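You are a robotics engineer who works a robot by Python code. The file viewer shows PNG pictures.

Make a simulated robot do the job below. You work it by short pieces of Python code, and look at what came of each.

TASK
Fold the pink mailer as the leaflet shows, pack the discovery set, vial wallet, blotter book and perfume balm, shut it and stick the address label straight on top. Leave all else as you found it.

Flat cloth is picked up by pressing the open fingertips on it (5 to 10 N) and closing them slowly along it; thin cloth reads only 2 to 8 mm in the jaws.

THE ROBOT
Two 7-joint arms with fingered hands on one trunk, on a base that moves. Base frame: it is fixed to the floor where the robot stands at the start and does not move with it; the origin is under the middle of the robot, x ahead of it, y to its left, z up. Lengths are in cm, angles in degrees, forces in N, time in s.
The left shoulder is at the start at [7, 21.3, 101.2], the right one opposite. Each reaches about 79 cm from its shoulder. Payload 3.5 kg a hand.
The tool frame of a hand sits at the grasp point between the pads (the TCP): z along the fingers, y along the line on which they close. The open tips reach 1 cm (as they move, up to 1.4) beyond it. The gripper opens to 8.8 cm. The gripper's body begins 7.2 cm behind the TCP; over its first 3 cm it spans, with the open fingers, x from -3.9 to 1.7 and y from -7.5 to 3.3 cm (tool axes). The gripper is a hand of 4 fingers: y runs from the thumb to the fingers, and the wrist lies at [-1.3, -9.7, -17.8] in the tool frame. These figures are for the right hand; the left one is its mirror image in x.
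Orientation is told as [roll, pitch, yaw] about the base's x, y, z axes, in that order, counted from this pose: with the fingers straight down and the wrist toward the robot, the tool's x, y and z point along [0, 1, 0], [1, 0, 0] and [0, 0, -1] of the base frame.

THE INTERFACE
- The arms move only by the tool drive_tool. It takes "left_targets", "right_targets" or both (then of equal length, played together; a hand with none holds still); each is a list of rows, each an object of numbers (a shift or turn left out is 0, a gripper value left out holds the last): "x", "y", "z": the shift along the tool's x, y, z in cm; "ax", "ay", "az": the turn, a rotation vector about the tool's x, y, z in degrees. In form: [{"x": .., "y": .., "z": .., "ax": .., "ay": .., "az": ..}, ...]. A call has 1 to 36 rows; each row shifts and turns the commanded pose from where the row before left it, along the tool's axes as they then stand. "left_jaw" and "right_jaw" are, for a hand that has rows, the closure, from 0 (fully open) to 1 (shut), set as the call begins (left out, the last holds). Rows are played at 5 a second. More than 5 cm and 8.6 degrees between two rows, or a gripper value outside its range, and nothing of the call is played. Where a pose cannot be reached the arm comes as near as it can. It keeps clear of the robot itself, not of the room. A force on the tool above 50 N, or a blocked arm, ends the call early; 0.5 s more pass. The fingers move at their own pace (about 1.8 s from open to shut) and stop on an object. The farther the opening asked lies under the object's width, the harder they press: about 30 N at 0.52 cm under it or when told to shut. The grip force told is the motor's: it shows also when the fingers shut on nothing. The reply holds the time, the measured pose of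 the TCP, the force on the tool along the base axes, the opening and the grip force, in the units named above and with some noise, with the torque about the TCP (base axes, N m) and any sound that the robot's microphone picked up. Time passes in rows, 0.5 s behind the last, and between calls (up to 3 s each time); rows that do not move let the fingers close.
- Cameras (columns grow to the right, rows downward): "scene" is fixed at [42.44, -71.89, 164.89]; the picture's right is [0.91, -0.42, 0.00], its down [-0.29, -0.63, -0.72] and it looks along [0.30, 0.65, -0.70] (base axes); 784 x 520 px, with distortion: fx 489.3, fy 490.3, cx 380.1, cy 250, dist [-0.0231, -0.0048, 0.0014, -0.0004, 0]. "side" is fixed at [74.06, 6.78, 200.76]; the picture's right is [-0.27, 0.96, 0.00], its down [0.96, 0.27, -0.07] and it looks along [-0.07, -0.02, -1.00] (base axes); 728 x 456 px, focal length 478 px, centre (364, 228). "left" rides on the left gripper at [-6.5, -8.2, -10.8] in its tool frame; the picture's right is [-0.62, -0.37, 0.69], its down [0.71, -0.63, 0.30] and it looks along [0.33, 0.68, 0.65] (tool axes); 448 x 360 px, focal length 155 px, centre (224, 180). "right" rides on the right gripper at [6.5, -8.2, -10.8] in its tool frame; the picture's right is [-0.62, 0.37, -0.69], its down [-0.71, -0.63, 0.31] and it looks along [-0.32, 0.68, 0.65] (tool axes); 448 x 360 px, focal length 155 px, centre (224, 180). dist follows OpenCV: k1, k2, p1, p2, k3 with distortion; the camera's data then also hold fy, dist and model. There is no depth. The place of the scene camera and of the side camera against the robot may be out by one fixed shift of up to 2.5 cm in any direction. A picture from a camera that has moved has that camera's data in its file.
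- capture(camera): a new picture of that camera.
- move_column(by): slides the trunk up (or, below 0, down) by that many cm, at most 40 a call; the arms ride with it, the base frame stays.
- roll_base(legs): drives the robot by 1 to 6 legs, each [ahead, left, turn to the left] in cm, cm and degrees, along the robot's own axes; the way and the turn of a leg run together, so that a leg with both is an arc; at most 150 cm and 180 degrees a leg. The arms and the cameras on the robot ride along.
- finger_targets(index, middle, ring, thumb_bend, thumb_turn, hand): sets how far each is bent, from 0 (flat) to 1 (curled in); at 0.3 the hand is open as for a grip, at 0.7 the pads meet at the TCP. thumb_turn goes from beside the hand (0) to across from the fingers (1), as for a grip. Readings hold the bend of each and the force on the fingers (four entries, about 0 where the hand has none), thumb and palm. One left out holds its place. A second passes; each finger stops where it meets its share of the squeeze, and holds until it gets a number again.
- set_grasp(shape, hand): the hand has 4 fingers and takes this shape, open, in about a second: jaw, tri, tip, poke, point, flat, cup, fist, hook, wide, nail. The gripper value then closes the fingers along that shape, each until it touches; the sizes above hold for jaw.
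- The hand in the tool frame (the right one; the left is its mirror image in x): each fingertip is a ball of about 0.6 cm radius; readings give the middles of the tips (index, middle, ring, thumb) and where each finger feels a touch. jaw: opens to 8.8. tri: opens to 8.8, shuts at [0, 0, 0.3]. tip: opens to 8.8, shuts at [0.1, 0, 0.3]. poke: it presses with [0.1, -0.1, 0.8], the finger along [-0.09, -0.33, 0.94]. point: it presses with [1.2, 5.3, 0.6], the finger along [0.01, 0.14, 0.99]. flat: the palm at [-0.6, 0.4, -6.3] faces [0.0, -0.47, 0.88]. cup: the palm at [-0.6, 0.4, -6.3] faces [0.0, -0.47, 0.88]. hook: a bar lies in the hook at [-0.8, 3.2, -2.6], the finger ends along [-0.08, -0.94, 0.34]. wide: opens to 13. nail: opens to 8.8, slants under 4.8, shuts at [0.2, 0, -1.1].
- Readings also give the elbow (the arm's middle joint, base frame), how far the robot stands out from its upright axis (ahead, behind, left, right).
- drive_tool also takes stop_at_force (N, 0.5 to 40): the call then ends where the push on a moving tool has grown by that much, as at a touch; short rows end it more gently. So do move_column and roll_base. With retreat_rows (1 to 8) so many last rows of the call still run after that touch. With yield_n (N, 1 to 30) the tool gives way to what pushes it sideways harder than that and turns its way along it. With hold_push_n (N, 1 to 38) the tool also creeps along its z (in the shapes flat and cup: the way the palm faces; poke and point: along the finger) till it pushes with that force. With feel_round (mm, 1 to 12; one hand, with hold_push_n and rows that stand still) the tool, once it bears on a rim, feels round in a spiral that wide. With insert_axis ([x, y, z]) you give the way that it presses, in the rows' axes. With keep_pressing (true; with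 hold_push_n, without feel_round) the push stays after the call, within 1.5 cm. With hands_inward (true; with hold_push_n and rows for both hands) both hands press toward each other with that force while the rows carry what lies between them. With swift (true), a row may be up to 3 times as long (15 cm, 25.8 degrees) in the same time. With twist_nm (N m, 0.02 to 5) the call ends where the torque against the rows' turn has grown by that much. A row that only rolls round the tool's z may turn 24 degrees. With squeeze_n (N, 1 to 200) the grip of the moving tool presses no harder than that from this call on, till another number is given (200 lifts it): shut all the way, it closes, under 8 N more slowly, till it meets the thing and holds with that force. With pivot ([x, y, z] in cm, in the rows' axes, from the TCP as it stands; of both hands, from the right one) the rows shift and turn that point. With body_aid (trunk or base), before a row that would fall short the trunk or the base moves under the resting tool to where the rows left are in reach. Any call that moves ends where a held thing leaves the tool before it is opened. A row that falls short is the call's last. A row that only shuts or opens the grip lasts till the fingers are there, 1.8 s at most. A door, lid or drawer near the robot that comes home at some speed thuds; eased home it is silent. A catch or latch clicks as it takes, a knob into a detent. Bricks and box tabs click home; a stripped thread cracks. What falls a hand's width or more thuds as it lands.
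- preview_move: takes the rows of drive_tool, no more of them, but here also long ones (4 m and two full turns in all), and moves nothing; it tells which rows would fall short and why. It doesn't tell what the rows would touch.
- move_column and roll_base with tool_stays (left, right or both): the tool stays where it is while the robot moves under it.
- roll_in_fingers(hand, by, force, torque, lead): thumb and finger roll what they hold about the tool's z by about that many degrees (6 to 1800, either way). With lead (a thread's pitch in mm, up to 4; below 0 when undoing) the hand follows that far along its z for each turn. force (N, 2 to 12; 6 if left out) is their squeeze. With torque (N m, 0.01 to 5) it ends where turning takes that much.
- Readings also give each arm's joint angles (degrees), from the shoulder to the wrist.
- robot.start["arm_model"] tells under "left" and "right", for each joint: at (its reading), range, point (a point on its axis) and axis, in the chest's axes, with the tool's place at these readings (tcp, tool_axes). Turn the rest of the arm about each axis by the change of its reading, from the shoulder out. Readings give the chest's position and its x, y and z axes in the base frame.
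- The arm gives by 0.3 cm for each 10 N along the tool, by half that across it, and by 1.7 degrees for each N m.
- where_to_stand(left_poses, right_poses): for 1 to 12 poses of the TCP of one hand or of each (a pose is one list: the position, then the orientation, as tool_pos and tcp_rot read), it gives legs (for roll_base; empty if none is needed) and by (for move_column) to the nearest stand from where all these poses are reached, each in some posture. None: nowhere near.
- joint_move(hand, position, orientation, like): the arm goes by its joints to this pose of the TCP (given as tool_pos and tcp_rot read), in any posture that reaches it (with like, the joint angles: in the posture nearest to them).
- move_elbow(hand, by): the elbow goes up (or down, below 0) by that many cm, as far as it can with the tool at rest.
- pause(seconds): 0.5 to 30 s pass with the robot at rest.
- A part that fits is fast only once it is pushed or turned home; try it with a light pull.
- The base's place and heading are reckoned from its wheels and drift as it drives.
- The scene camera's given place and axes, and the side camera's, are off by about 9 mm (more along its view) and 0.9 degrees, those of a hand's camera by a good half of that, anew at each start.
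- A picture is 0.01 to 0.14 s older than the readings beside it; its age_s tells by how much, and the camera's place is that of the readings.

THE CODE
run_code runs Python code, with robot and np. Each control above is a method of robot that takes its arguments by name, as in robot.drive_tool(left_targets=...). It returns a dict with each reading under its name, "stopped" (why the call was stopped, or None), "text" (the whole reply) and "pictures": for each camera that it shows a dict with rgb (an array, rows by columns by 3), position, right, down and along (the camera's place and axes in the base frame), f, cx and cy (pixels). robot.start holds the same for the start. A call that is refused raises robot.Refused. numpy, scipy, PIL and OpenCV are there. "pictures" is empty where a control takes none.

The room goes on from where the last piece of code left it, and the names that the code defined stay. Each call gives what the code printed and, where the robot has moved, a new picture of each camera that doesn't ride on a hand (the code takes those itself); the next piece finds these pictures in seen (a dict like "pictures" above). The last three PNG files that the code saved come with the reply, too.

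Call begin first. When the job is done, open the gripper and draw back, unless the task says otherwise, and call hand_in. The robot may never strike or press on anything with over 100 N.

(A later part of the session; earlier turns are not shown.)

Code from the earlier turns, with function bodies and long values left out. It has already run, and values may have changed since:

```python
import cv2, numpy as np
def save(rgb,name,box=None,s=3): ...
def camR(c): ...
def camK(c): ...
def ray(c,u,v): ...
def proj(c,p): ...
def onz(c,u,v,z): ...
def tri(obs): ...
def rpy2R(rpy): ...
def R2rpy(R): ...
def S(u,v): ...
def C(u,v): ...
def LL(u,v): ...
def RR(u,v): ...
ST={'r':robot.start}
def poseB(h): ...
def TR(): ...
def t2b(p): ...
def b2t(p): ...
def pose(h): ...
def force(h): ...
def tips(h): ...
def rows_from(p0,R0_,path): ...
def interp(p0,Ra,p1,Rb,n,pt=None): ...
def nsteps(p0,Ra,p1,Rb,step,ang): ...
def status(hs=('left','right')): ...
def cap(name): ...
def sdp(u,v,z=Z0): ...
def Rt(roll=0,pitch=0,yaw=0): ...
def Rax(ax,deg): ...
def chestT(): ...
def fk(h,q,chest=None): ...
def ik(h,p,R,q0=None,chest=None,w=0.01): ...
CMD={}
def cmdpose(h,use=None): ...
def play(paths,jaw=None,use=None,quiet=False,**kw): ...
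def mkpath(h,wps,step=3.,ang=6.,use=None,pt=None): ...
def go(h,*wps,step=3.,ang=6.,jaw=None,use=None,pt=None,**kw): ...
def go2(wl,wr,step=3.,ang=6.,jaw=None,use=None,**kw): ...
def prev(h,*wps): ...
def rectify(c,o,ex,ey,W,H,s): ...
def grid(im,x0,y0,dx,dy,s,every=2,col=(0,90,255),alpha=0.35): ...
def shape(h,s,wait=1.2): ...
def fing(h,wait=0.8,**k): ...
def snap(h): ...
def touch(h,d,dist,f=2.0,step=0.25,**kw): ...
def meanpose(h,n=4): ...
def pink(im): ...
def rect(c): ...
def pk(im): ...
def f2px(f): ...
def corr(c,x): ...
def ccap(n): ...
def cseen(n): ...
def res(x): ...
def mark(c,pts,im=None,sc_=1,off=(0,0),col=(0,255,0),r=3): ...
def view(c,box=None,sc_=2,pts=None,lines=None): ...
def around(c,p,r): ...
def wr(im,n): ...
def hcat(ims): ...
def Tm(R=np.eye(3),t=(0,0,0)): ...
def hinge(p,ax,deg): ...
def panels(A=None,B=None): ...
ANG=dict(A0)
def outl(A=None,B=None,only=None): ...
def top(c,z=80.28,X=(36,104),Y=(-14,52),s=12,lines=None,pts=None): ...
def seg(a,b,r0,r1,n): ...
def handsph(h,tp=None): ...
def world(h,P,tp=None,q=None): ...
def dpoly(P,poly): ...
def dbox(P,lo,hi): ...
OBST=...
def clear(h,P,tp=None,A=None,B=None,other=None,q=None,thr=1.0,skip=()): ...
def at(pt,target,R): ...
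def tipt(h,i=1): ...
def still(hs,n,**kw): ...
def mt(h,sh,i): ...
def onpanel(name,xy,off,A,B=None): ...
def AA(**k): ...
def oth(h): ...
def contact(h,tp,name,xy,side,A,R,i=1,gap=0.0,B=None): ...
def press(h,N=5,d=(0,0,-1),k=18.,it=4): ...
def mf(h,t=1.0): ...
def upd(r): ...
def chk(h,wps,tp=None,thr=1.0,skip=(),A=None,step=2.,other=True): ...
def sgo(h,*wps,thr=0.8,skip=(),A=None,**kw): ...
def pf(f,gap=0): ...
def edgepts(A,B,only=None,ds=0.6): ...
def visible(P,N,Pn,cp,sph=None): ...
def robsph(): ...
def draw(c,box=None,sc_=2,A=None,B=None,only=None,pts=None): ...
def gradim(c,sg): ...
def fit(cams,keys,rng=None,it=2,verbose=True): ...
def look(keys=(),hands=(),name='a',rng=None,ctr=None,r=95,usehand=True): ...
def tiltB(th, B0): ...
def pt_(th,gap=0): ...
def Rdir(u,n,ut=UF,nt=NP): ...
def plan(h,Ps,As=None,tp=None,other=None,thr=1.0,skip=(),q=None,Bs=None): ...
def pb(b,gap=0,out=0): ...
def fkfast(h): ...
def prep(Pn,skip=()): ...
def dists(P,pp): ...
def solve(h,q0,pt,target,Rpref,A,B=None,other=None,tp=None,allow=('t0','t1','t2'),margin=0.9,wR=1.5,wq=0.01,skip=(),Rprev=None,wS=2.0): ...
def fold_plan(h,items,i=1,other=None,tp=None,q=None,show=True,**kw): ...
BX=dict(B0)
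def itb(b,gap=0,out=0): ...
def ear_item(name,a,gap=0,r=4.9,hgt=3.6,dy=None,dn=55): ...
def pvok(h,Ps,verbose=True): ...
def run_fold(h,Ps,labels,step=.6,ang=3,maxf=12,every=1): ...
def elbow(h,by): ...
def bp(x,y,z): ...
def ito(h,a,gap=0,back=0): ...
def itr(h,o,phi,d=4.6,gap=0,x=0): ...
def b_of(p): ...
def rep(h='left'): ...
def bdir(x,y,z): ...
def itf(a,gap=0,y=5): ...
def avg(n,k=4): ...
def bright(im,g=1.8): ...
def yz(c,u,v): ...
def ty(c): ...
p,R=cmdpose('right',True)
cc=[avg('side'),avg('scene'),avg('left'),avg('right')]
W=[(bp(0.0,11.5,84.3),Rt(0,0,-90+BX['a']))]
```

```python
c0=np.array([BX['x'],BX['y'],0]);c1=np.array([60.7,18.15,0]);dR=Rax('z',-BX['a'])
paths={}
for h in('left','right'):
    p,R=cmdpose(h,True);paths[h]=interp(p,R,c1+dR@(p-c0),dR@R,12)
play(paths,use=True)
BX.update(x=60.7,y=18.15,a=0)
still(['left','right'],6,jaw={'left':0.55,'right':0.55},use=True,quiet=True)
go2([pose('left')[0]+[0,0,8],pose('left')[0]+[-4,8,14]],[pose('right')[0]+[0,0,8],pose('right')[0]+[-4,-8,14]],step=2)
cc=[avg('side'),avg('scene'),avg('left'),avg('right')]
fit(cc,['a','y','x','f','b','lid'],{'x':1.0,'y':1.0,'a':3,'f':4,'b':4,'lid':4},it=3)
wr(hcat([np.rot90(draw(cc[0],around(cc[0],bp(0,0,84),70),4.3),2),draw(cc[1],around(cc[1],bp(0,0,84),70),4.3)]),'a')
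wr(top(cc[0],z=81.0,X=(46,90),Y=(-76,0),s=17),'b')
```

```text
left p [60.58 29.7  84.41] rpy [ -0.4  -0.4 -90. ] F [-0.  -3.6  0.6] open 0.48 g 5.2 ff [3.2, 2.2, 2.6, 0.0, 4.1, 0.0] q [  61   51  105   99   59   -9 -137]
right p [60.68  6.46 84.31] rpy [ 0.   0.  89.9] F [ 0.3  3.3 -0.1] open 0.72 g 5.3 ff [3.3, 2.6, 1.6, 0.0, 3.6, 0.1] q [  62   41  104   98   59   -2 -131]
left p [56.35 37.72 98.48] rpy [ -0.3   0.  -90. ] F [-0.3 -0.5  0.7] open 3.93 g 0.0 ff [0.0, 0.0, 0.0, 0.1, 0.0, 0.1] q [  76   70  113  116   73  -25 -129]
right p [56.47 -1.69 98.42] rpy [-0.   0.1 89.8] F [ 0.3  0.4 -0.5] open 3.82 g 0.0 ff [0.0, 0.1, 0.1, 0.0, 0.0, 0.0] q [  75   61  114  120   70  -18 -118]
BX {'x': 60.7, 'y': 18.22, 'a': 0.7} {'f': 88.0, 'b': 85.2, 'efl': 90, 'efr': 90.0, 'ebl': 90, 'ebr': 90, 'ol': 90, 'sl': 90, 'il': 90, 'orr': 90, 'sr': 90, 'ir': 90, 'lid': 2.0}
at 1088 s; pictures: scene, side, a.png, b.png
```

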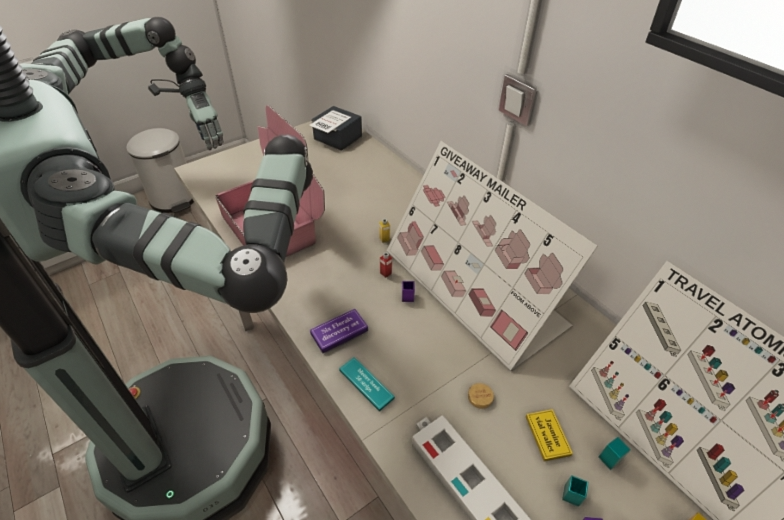

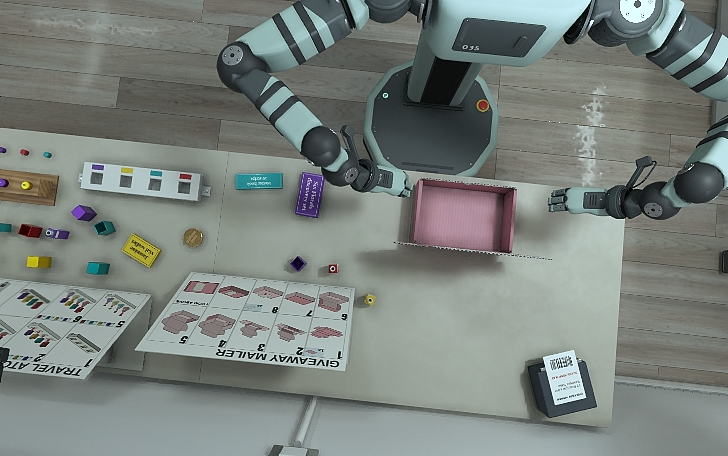

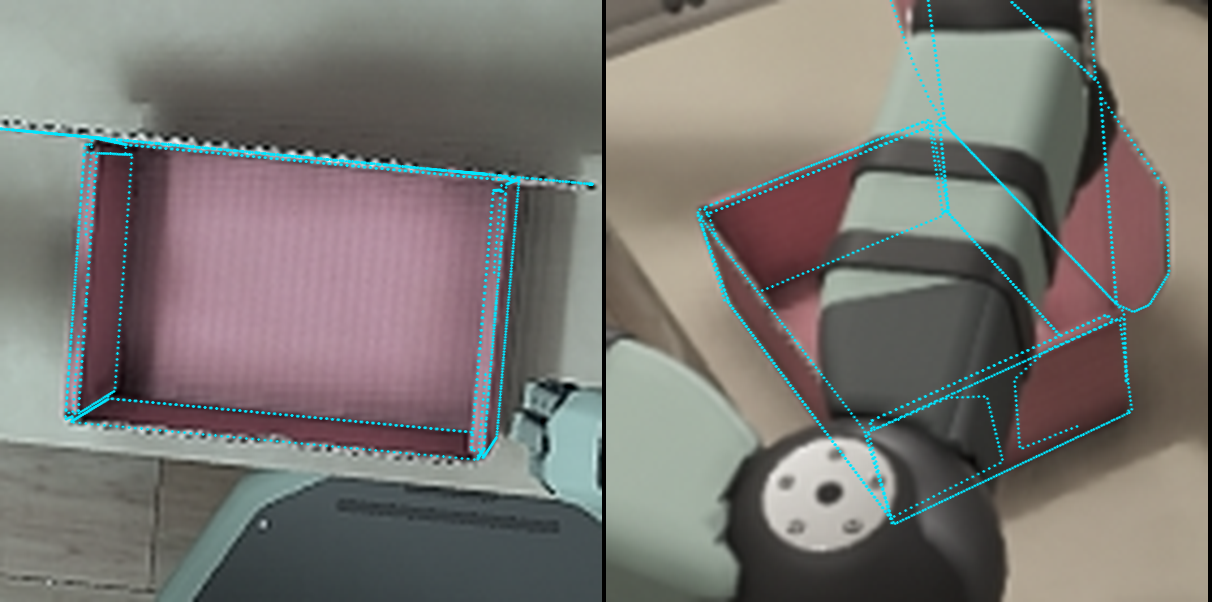

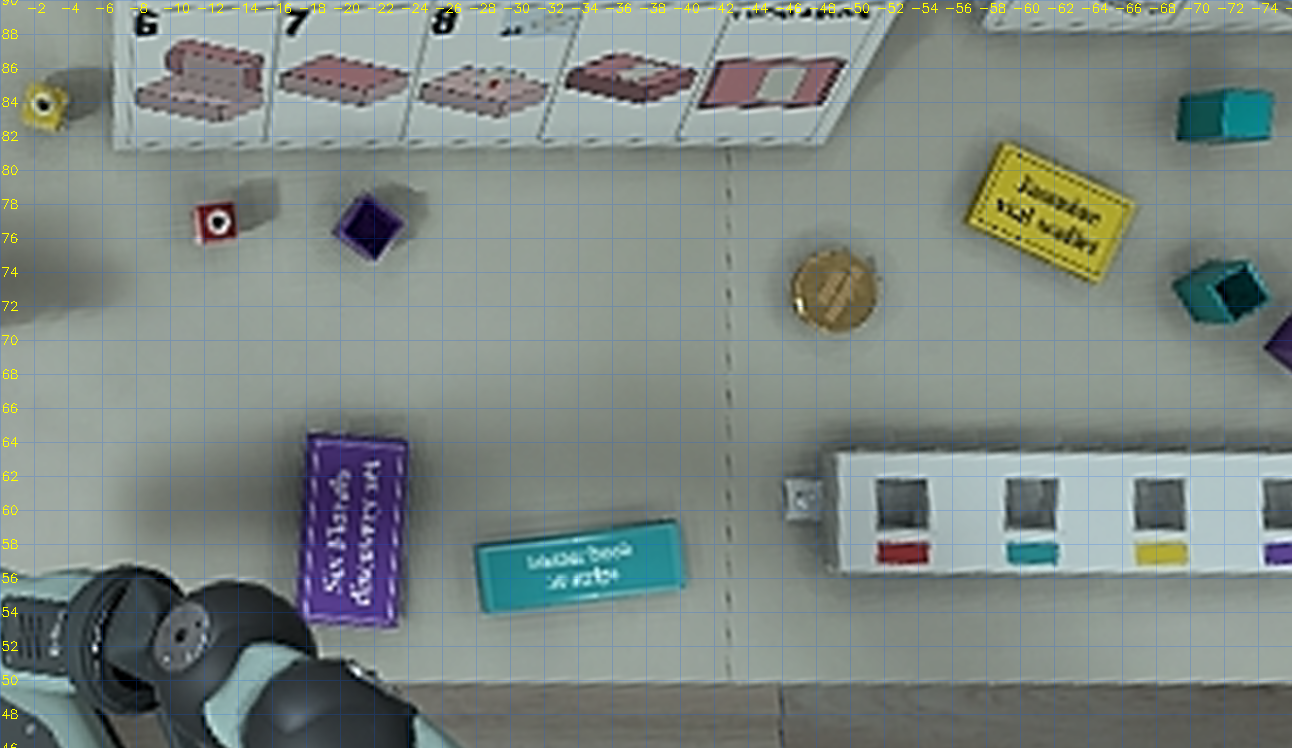

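```python
sgo('right',(np.array([56,-10,97.]),Rt(0,-5,50)),quiet=True)
cs=avg('scene',6);cd=avg('side',6);cr=avg('right',4)
ITEM={'set':dict(c=[58.8,-20.5],L=11.0,W=5.7,a=-2,h=2.0),'blot':dict(c=[56.7,-34.1],L=12.0,W=4.0,a=-83,h=0.8),'wal':dict(c=[77.5,-61.8],L=8.6,W=5.2,a=-115,h=1.2),'balm':dict(c=[72.8,-49.2],L=4.9,W=4.9,a=0,h=1.5,rnd=1)}
def itlines(it,z0=80.0):
    R=Rax('z',it['a'])
    if it.get('rnd'):
        t=np.linspace(0,2*np.pi,41);q=np.c_[np.cos(t),np.sin(t),0*t]*it['W']/2
    else: q=np.array([[1,1,0],[1,-1,0],[-1,-1,0],[-1,1,0],[1,1,0]])*[it['L']/2,it['W']/2,0]
    q=q@R.T+[it['c'][0],it['c'][1],z0];return [q,q+[0,0,it['h']]]
def itview(c,k,r,sc_,lines=True):
    it=ITEM[k];return view(c,around(c,[*it['c'],81],r),sc_,lines=itlines(it) if lines else None)
wr(np.vstack([hcat([itview(cs,k,36,4.4) for k in ITEM]),hcat([itview(cd,k,30,4.4*36/30) for k in ITEM])[:,:4*(316+4)]]),'a')
wr(view(cr,None,2.4,lines=sum([itlines(v) for v in ITEM.values()],[])),'b')
```

```text
at 1090 s; pictures: scene, side, a.png, b.png
```

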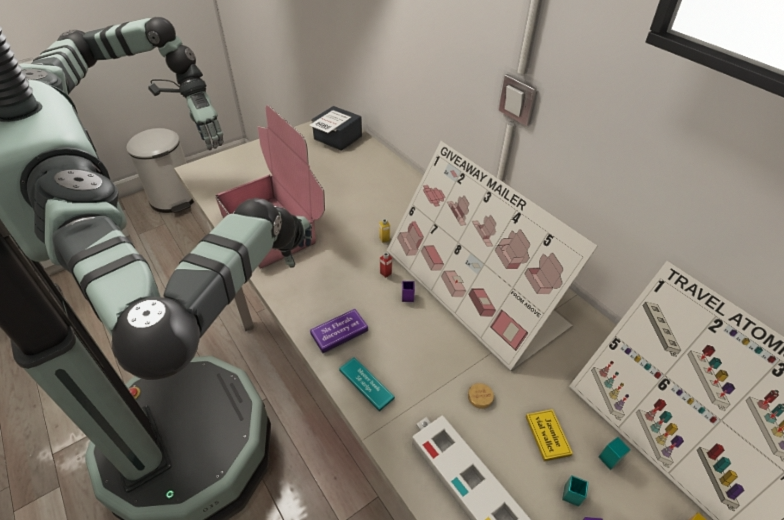

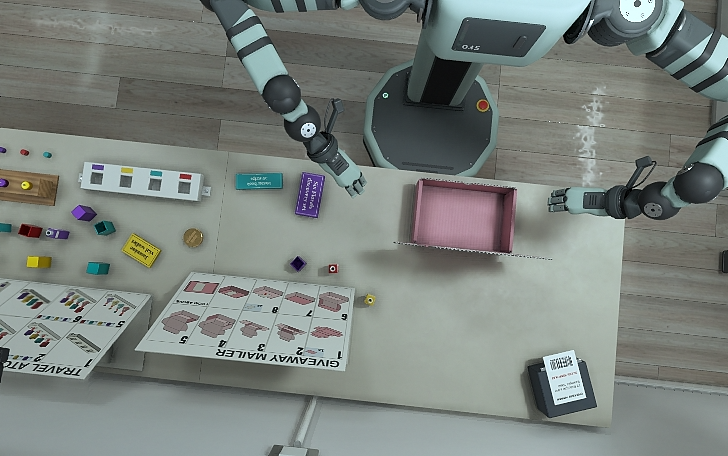

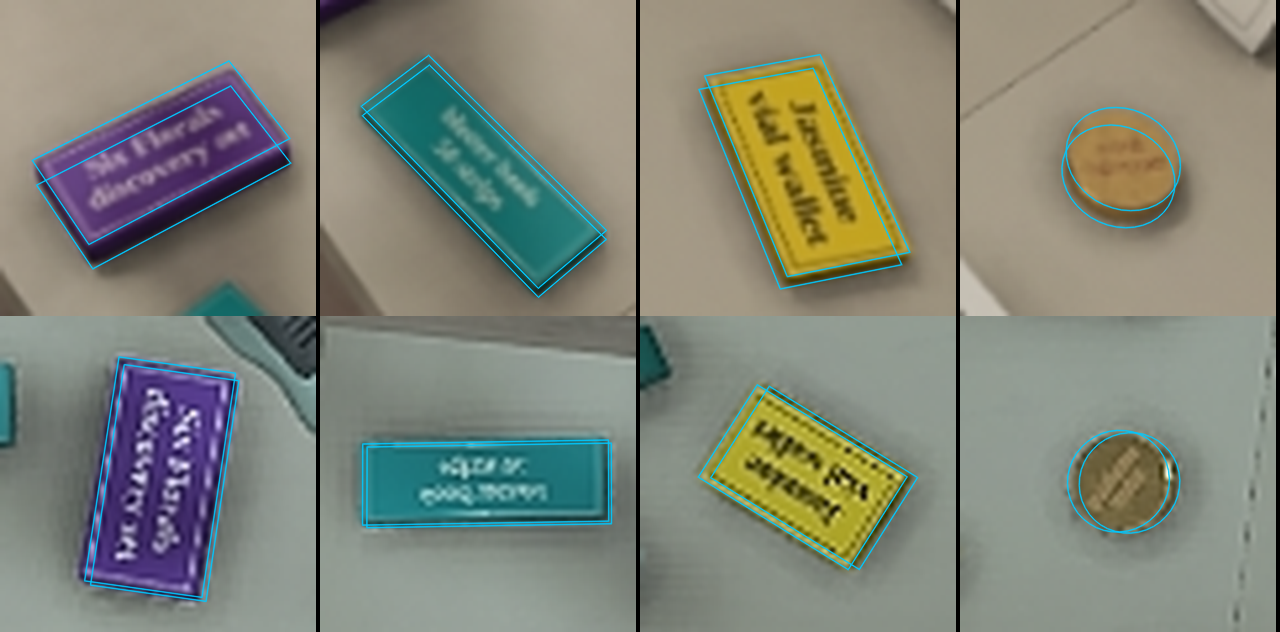

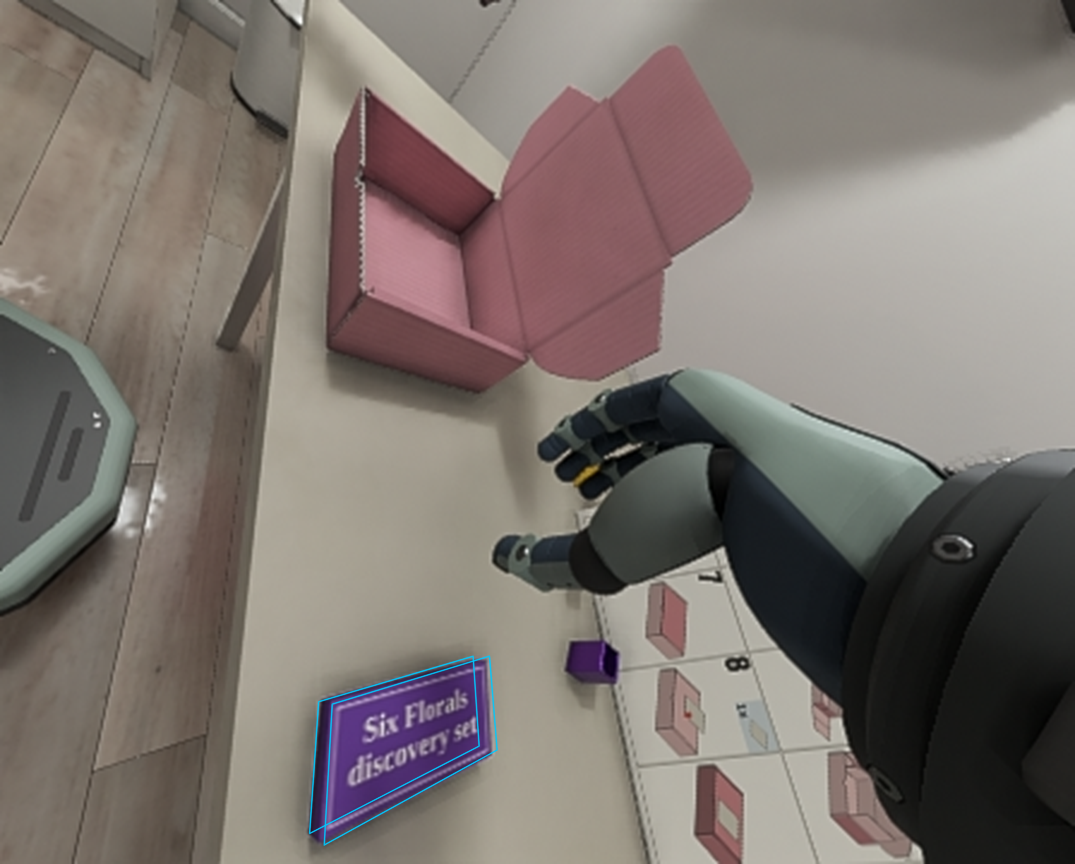

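```python
ITEM['set'].update(c=[58.8,-20.55],a=-2.3);ITEM['blot'].update(c=[56.7,-34.1],h=.85);ITEM['wal'].update(c=[77.5,-61.7],h=1.1);ITEM['balm'].update(c=[72.85,-49.1],L=4.7,W=4.7)
OBST.update(tray=([56,-100,80],[63.8,-45.5,84]),teal1=([70.8,-74.5,80],[75,-68.5,85.5]),teal2=([81.3,-74.8,80],[85,-69,85.5]))
def jtips(w):
    y=w/2+0.6;return np.array([[0.5,y,0.4],[-0.9,y,0.3],[-2.3,y,0.05],[0,-y,0.25]])
def clos(w): # closure for an opening w
    return float(np.interp(w,[0,2.6,3.95,5.3,7.0,7.8,8.8],[1,.7,.55,.4,.2,.12,0]))
def grasp(c,yaw,z,pit=0,xo=-0.4): return at([xo,0,0],[c[0],c[1],z],Rt(0,pit,yaw))
it=ITEM['set']
G=grasp(it['c'],90+it['a'],81.35);D=grasp(bp(1.3,5.0,0),90+BX['a'],81.35+0.28)
q=plan('right',[G,(G[0]+[0,0,12],G[1]),(D[0]+[-1,0,12],D[1]),D],tp=jtips(6.8),other=oth('right'),thr=1.5)
print(pvok('right',[(G[0]+[0,0,8],G[1]),G,(G[0]+[0,0,12],G[1]),(D[0]+[-1,0,12],D[1]),D]))
sgo('right',(G[0]+[0,0,8],G[1]),jaw=0.08)
go('right',(G[0]+[0,0,2.5],G[1]),quiet=True,step=1.5)
cr=avg('right',3);cs=ccap('scene')
print(tips('right'))
wr(hcat([view(cr,None,1.8,lines=itlines(it),pts=tips('right')),view(cs,around(cs,[*it['c'],83],60),5,lines=itlines(it),pts=tips('right'))]),'a')
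```

```text
0 [ 58.4 -20.5  81.4] [  69   67   87   80   56  -32 -164] 0.1 table[t0 0.3 t1 0.4 t3 0.5 t2 0.7]
1 [ 58.4 -20.5  93.4] [  83   74   94   90   74  -33 -159] 0.0 
2 [60.5 23.2 93.6] [  78   15  100   92   61    1 -108] 0.0 
3 [61.5 23.2 81.6] [  67   12   91   78   49    2 -123] 0.0 base[t0 0.3 t1 0.4 t3 0.5 t2 0.7] il[f1 1.1 t1 1.2 t0 1.4 t2 1.4 f2 1.5] table[t0 0.6 t1 0.7 t3 0.8 t2 1.0]
True
right p [ 58.25 -20.61  89.39] rpy [-0.1 -0.3 87.5] F [ 0.2 -0.4 -0.3] open 8.0 g 0.1 ff [0.0, 0.0, 0.0, 0.0, 0.1, 0.0] q [  71   74  101   88   71  -31 -162]
[[ 57.92 -15.99  83.53]
 [ 59.31 -16.18  83.49]
 [ 60.77 -16.19  83.74]
 [ 58.07 -25.47  83.61]]
at 1093 s; pictures: scene, side, a.png
```

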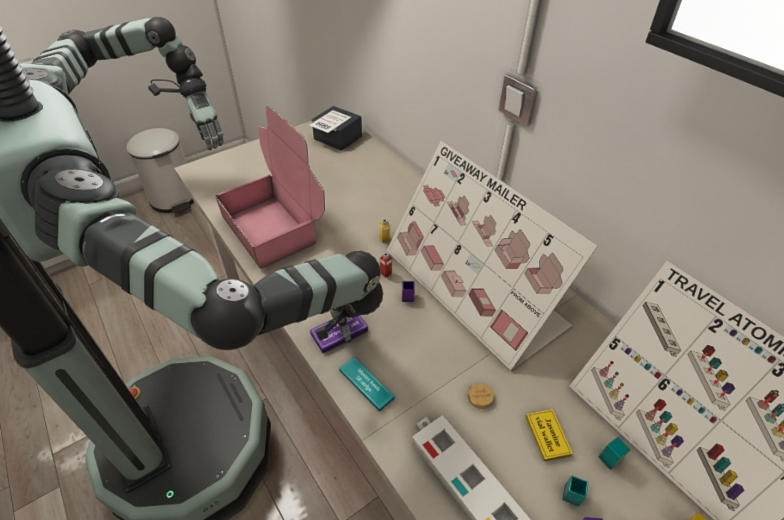

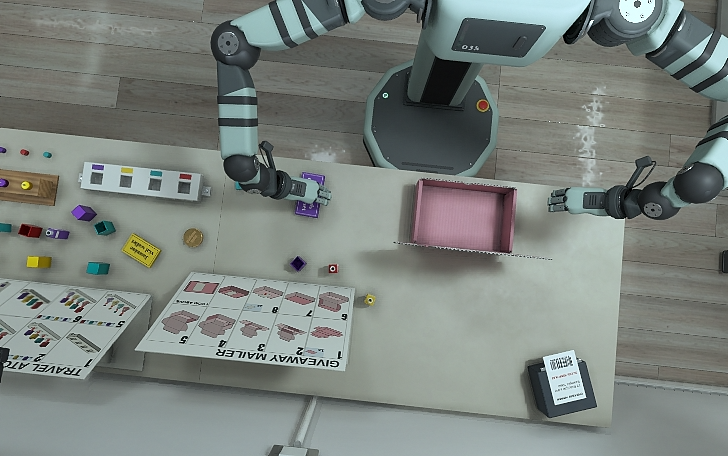

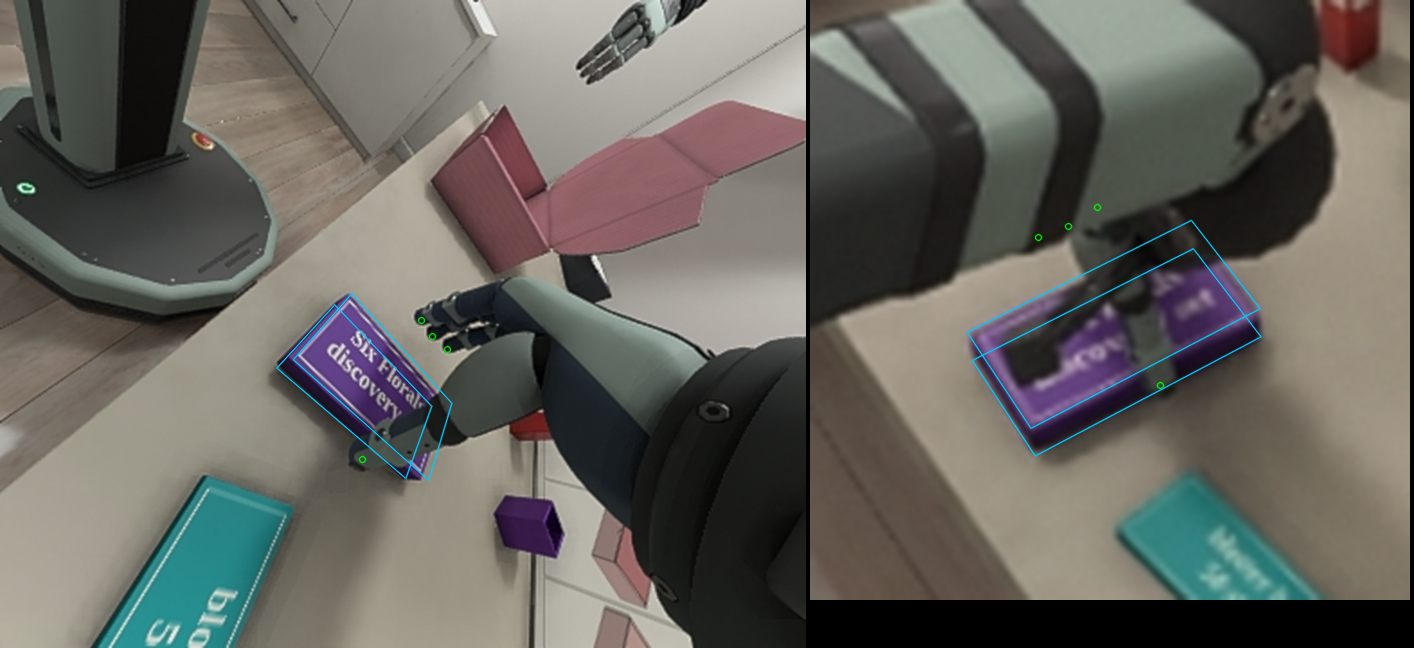

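```python
go('right',G,step=.6,quiet=True)
f0=mf('right',1.5)
still(['right'],10,jaw={'right':1.0},squeeze_n=12,quiet=True)
r=ST['r'];print(r['right_opening'],r['right_grasp_force'],r['right_finger forces'])
go('right',G[0]+[0,0,3],step=.6,quiet=True)
f1=mf('right',2);print('weight',f1-f0);status(['right'])
cr=avg('right',3);cs=ccap('scene')
it2=dict(it)
wr(hcat([view(cr,None,1.8,lines=itlines(it,83),pts=tips('right')),view(cs,around(cs,[*it['c'],83],60),5,lines=itlines(it,83),pts=tips('right'))]),'a')
```

```text
5.22 11.7 [6.5, 3.5, 1.4, 0.1, 11.2, 0.0]
weight [-0.22 -0.03 -0.62]
right p [ 58.15 -20.69  84.41] rpy [-0.5  0.  87.4] F [ 0.1  1.1 -0.5] open 5.17 g 11.5 ff [7.0, 3.6, 1.1, 0.0, 11.7, 0.0] q [  67   71   96   84   63  -30 -164]
at 1102 s; pictures: scene, side, a.png
```

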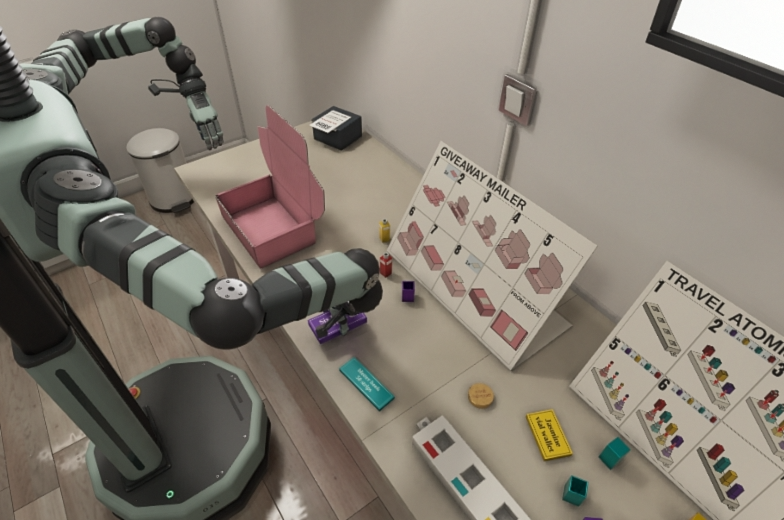

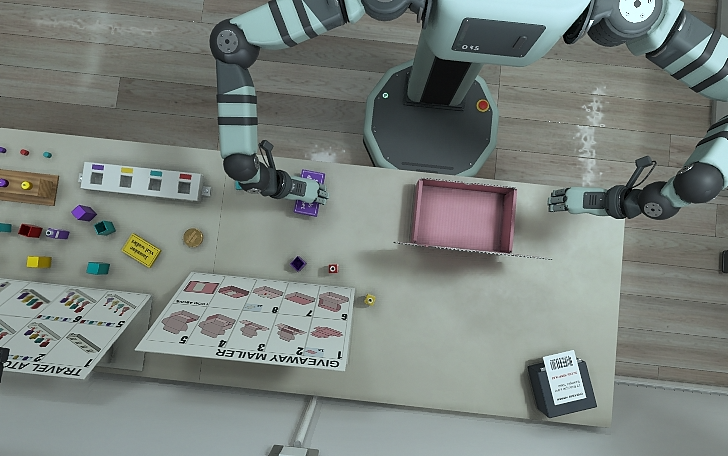

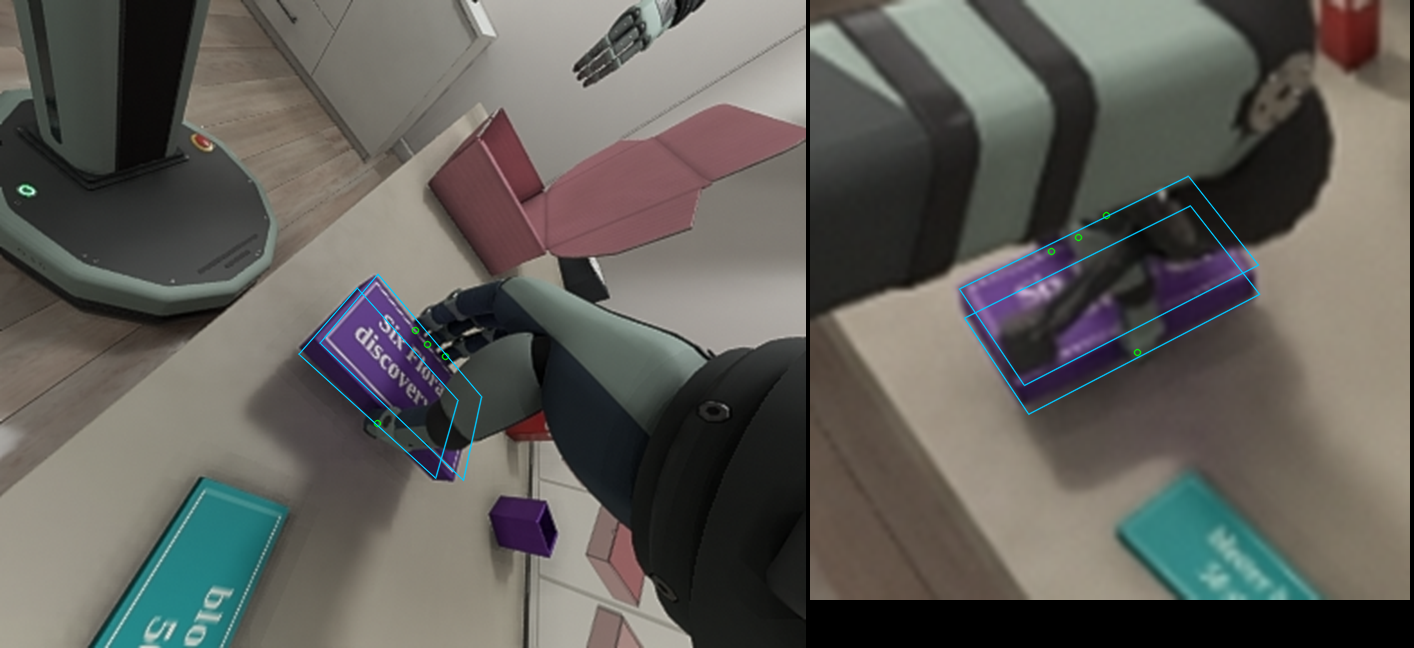

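```python
sgo('right',G[0]+[0,0,11.5],(D[0]*[1,1,0]+[-1.2,0,92.8],D[1]),step=2.2,quiet=True)
sgo('right',D[0]+[-0.3,0,4],D[0]+[0,0,1.6],step=1.2)
cr=avg('right',3);cs=ccap('scene');cd=ccap('side')
it2=dict(it,c=bp(1.3,5.0,0)[:2],a=BX['a'])
wr(hcat([view(cr,None,1.8,lines=itlines(it2,81.9),pts=tips('right')),view(cd,around(cd,bp(0,0,83),60),5,lines=itlines(it2,81.9),pts=tips('right'))]),'a')
```

```text
right p [61.49 23.14 83.3 ] rpy [-0.3 -0.3 90.4] F [ 0.1 -0.1 -0.5] open 5.1 g 12.2 ff [6.3, 3.7, 2.1, 0.1, 12.3, 0.1] q [  73   14   87   84   46    1 -117]
at 1110 s; pictures: scene, side, a.png
```

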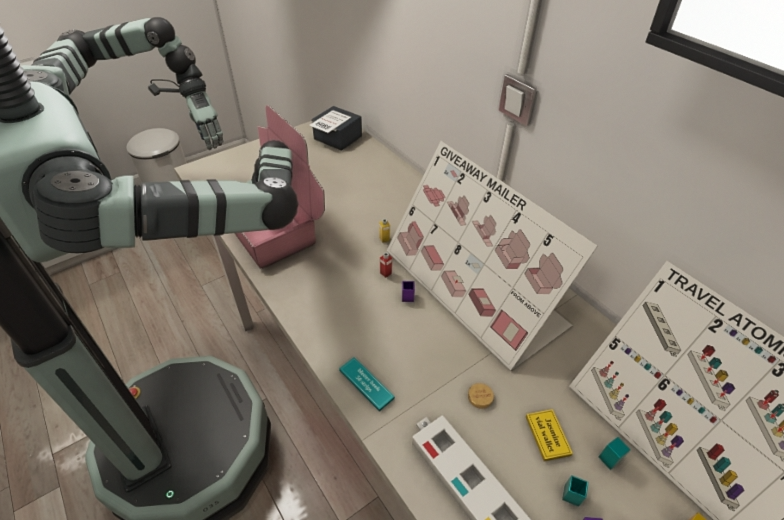

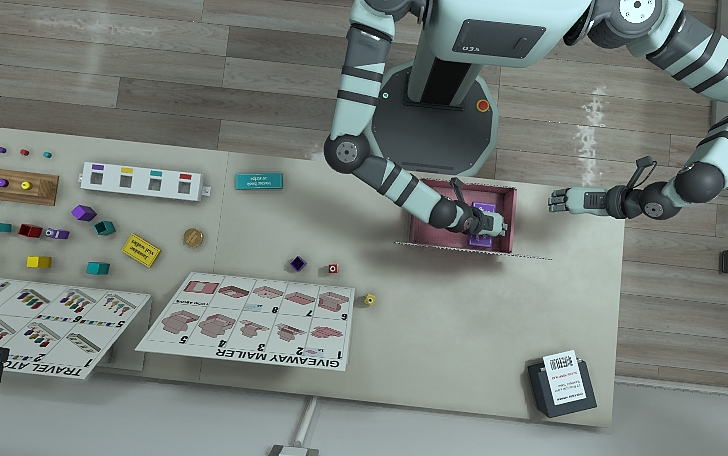

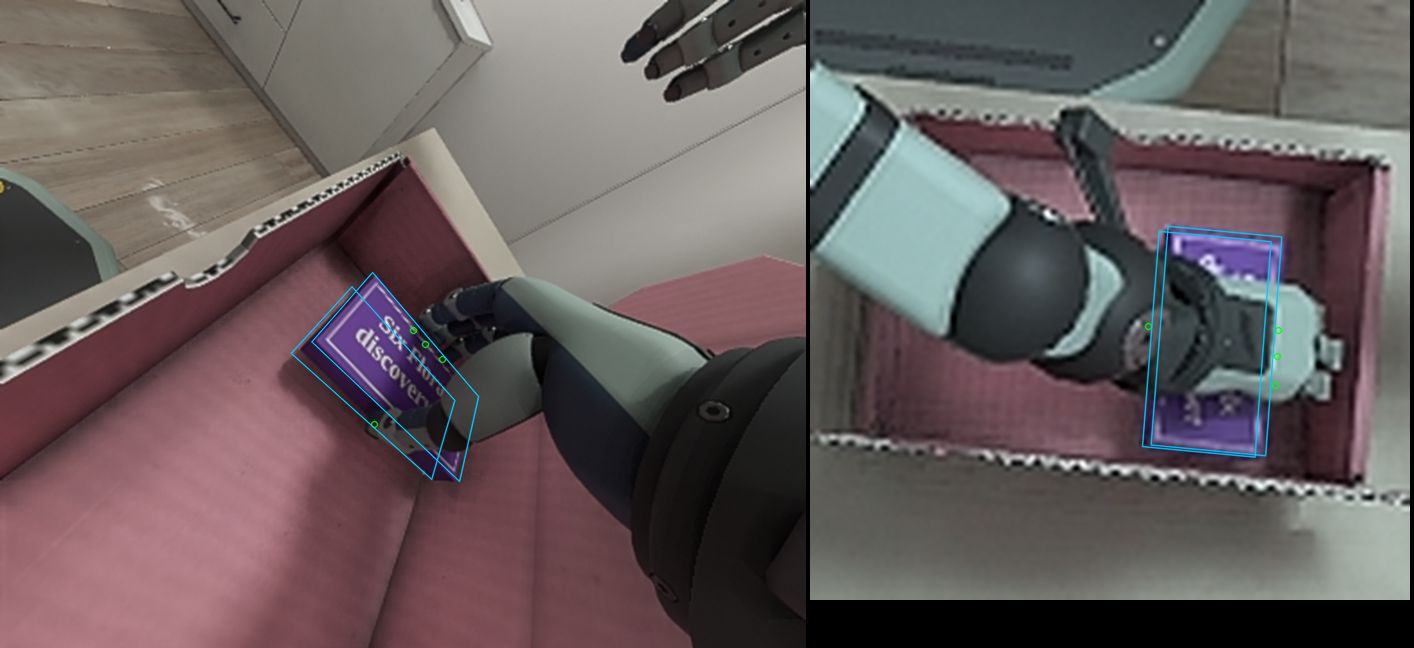

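```python
p,R=cmdpose('right')
go('right',p+[0,0.4,-0.4],quiet=True)
touch('right',[0,0,-1],1.5,f=3.0,step=.15);print(pose('right')[0],force('right'))
still(['right'],6,jaw={'right':clos(6.7)},quiet=True);print(ST['r']['right_opening'],ST['r']['right_finger forces'])
p,R=pose('right')
go('right',p+[0,-0.1,3],step=.8,quiet=True)
sgo('right',p+[-1.5,-1,12],(np.array([56,-4,97.]),Rt(0,-5,50)),step=2.5)
cc=[avg('side'),avg('scene'),avg('left'),avg('right')]
fit(cc,['a','y','x'],{'x':1.0,'y':1.0,'a':3},it=2)
it2=dict(it,c=bp(1.5,5.4,0)[:2],a=BX['a'])
wr(hcat([view(cc[2],None,1.6,lines=itlines(it2,80.28)),view(cc[0],around(cc[0],bp(0,0,83),60),5,lines=itlines(it2,80.28))]),'a')
# base position for the rest
cp,cR=chestT();print(cp)
def itposes(k,yaw,z,tgt,yawd,zd):
    G=grasp(ITEM[k]['c'],yaw,z);D=grasp(tgt,yawd,zd);return G,D
sets={'wal':itposes('wal',-25,81.1,bp(2.3,-5.0,0),90,81.4),'blot':itposes('blot',7,81.05,bp(1.1,5.3,0),90,83.3),'balm':itposes('balm',30,81.2,bp(2.3,-5.0,0),60,82.6)}
for sh in [(0,-20,0),(0,-25,0),(3,-25,-5),(0,-30,-5),(4,-30,-5),(4,-22,-8)]:
    out=[]
    for k,(G,D) in sets.items():
        for P_ in(G,D):
            q,e=ik('right',*P_,chest=(cp+sh,cR));out.append('%s e%.1f q4 %d'%(k,e,q[3]))
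    print(sh,out)
```

```text
STOPPED: stopped in row 10 (right hand): the force on the tool changed by as much as was asked; the commanded pose now 
[61.5  23.45 81.65] [ 0.03 -0.41  0.7 ]
6.79 [0.0, 0.1, 0.0, 0.0, 0.0, 0.1]
right p [56.16 -3.95 97.14] rpy [-0.3 -5.  50.3] F [-0.5  0.2  0.1] open 6.74 g 0.1 ff [0.0, 0.0, 0.0, 0.0, 0.1, 0.1] q [ 82  79  98 138  50   6 -84]
BX {'x': 60.7, 'y': 18.52, 'a': 0.4} {'f': 88.0, 'b': 85.2, 'efl': 90, 'efr': 90.0, 'ebl': 90, 'ebr': 90, 'ol': 90, 'sl': 90, 'il': 90, 'orr': 90, 'sr': 90, 'ir': 90, 'lid': 2.0}
[ 18.21  15.   119.73]
(0, -20, 0) ['wal e0.2 q4 27', 'wal e0.1 q4 57', 'blot e0.0 q4 125', 'blot e2.9 q4 45', 'balm e0.1 q4 59', 'balm e0.0 q4 71']
(0, -25, 0) ['wal e0.1 q4 47', 'wal e0.2 q4 42', 'blot e0.0 q4 127', 'blot e6.3 q4 47', 'balm e0.0 q4 70', 'balm e0.1 q4 57']
(3, -25, -5) ['wal e0.0 q4 66', 'wal e0.1 q4 59', 'blot e0.0 q4 139', 'blot e5.0 q4 55', 'balm e0.0 q4 84', 'balm e0.1 q4 71']
(0, -30, -5) ['wal e0.0 q4 65', 'wal e2.7 q4 46', 'blot e0.1 q4 135', 'blot e9.4 q4 53', 'balm e0.0 q4 83', 'balm e1.4 q4 51']
(4, -30, -5) ['wal e0.0 q4 78', 'wal e1.4 q4 51', 'blot e0.2 q4 142', 'blot e8.5 q4 58', 'balm e0.0 q4 94', 'balm e0.7 q4 59']
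(4, -22, -8) ['wal e0.0 q4 65', 'wal e0.1 q4 73', 'blot e0.4 q4 142', 'blot e2.4 q4 58', 'balm e0.0 q4 84', 'balm e0.0 q4 83']
at 1121 s; pictures: scene, side, a.png
```

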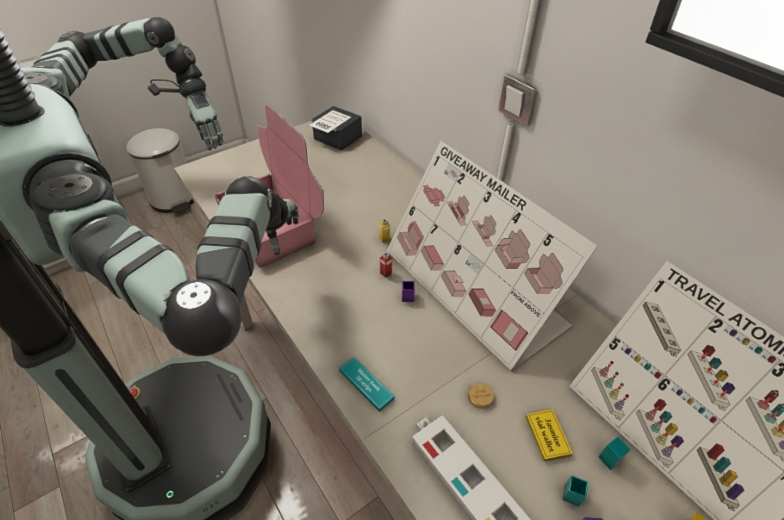

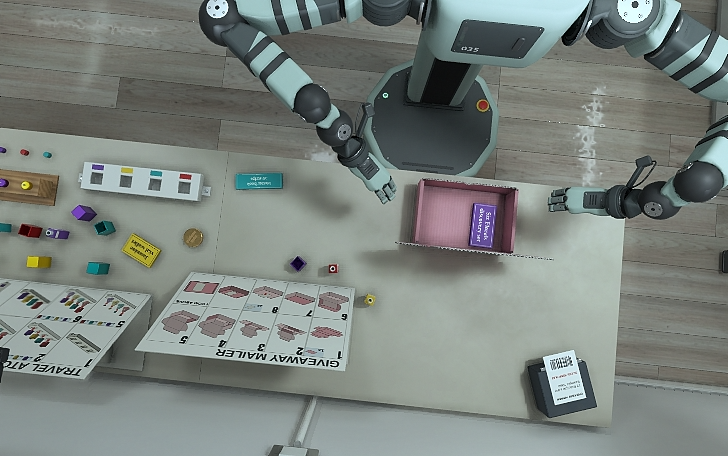

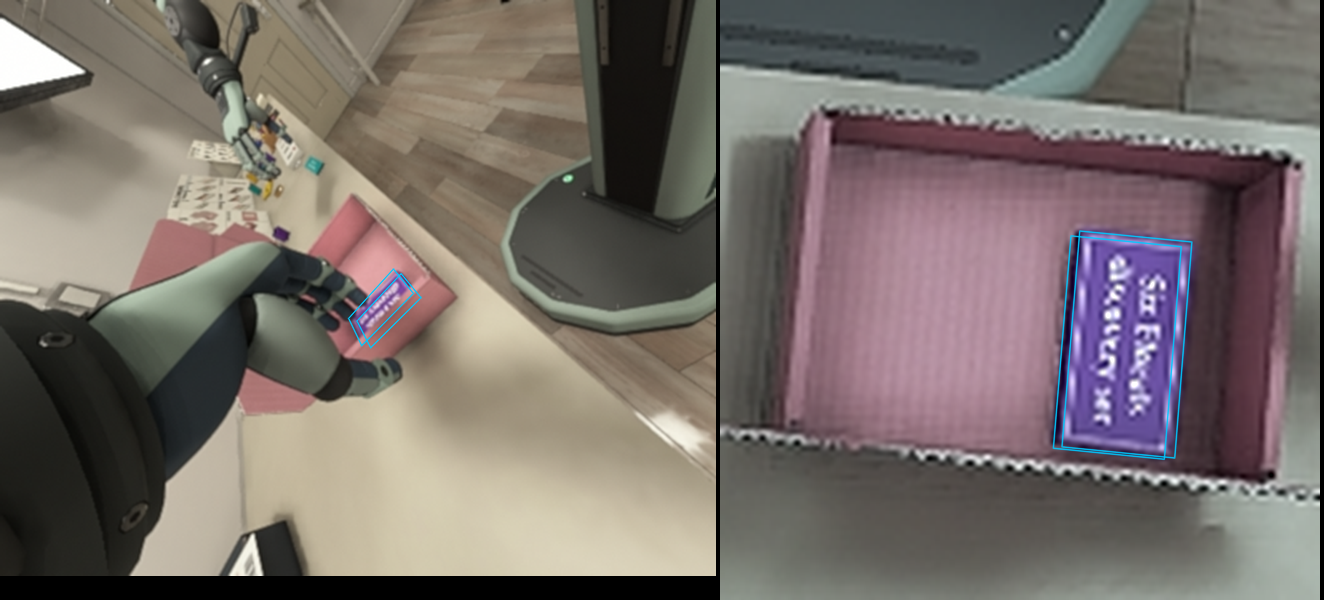

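```python
ITEM['set'].update(c=bp(1.55,5.2,0)[:2],a=BX['a'],z=80.28)
W=[(np.array([50,52,100.]),Rt(0,-10,-60)),(np.array([46,62,100.]),Rt(0,-15,-35))]
print(pvok('left',W));sgo('left',*W)
W=[(np.array([55,-14,100.]),Rt(0,-15,20))]
print(pvok('right',W));sgo('right',*W)
cp,cR=chestT();print(cp,np.degrees(np.arctan2(cR[1,0],cR[0,0])))
r=upd(robot.roll_base(legs=[[2.5,-23,0]]));CMD.clear()
r=upd(robot.move_column(by=-5));CMD.clear()
print(chestT());status()
print({k:v for k,v in r.items() if 'base' in k or 'stand' in k})
```

```text
True
left p [ 45.94  61.88 100.15] rpy [ -0.2 -14.8 -34.9] F [-0.  -0.2  0. ] open 3.93 g 0.1 ff [0.0, 0.1, 0.0, 0.0, 0.1, 0.1] q [  78  128   94  114   40  -39 -121]
PREVIEW right hand would fall short: row 3, 4 (row 3: joint 4 at its end (1 is at the shoulder); short by 1.7 cm and 5.0 degrees; the last pose is in reach with the trunk moved by 5.0 cm; with body_aid the robot looks for a place from which the rows are in reach)
False
  >> right hand out of reach, approached as far as the arm can: row 4 (row 4: joint 4 at its end (1 is at the shoulder); short by 0.8 cm and 3.0 degrees)
  !! off target right 4.4 13.3
right p [55.61 -9.77 98.97] rpy [ -0.9 -10.8  32.8] F [-1.   0.4  0.9] open 6.74 g 0.0 ff [0.0, 0.0, 0.1, 0.1, 0.0, 0.0] q [ 83  96  97 144  43  12 -80]
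[ 18.05  14.9  119.34] -0.1926231109217787
(array([ 20.32,  -8.16, 114.29]), array([[ 1.,  0.,  0.],
       [-0.,  1.,  0.],
       [-0., -0.,  1.]]))
left p [48.19 38.94 95.15] rpy [ -0.3 -14.7 -34.8] F [0.  0.2 0. ] open 3.93 g 0.1 ff [0.0, 0.0, 0.1, 0.1, 0.1, 0.1] q [  78  128   95  114   40  -39 -120]
right p [ 57.95 -32.81  93.98] rpy [ -0.9 -10.6  33. ] F [-0.8  0.   0.5] open 6.74 g 0.0 ff [0.0, 0.0, 0.0, 0.1, 0.0, 0.0] q [ 80  96 100 144  43  11 -79]
{'stands out': [43.5, 26.5, 61.2, 57.5]}
at 1129 s; pictures: scene, side
```

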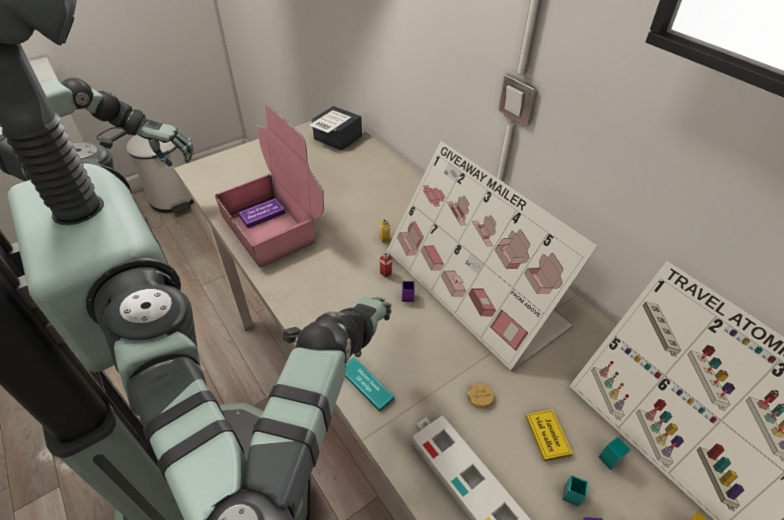

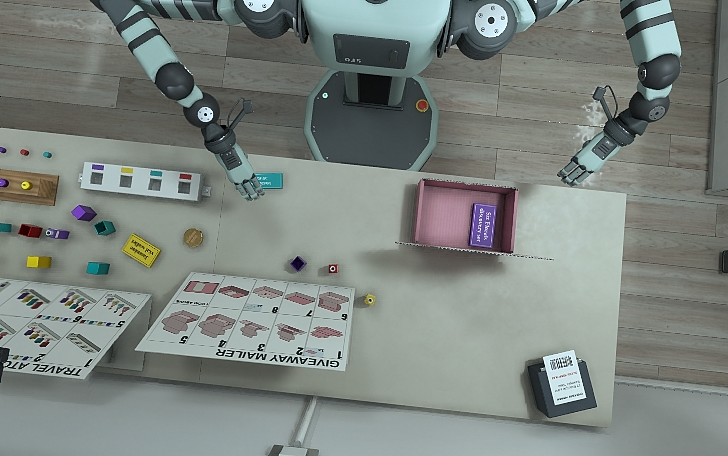

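```python
OBST['leaf2']=([87.5,-110,80],[105,-57,107])
def itbox(k):
    it=ITEM[k];q=np.vstack(itlines(it,it.get('z',80)));return (q.min(0),q.max(0))
it=ITEM['wal'];G=grasp(it['c'],it['a']+90,81.1)
W=[(np.array([66,-42,94.]),Rt(0,-8,15)),(G[0]+[0,0,10],G[1]),(G[0]+[0,0,3.5],G[1])]
print(pvok('right',W+[G]));plan('right',[G],tp=jtips(7.2),thr=2.0)
sgo('right',*W,jaw=clos(7.2),step=2.5)
cr=avg('right',3);cs=ccap('scene');cd=ccap('side')
L=sum([itlines(v,v.get('z',80)) for v in ITEM.values()],[])
wr(hcat([view(cr,None,1.8,lines=L,pts=tips('right')),view(cs,around(cs,[*it['c'],83],60),5,lines=L,pts=tips('right'))]),'a')
wr(view(cd,around(cd,[*it['c'],83],60),6,lines=L,pts=tips('right')),'b')
```

```text
True
0 [ 77.7 -61.3  81.1] [ 74  62  94  59  42  14 -73] 0.1 table[t0 0.1 t1 0.2 t3 0.2 t2 0.4]
right p [ 77.69 -61.29  84.37] rpy [  0.1   0.  -24.7] F [ 0.2 -0.  -0.3] open 7.11 g 0.1 ff [0.1, 0.1, 0.0, 0.0, 0.0, 0.0] q [ 81  65  90  64  46  14 -71]
at 1133 s; pictures: scene, side, a.png, b.png
```

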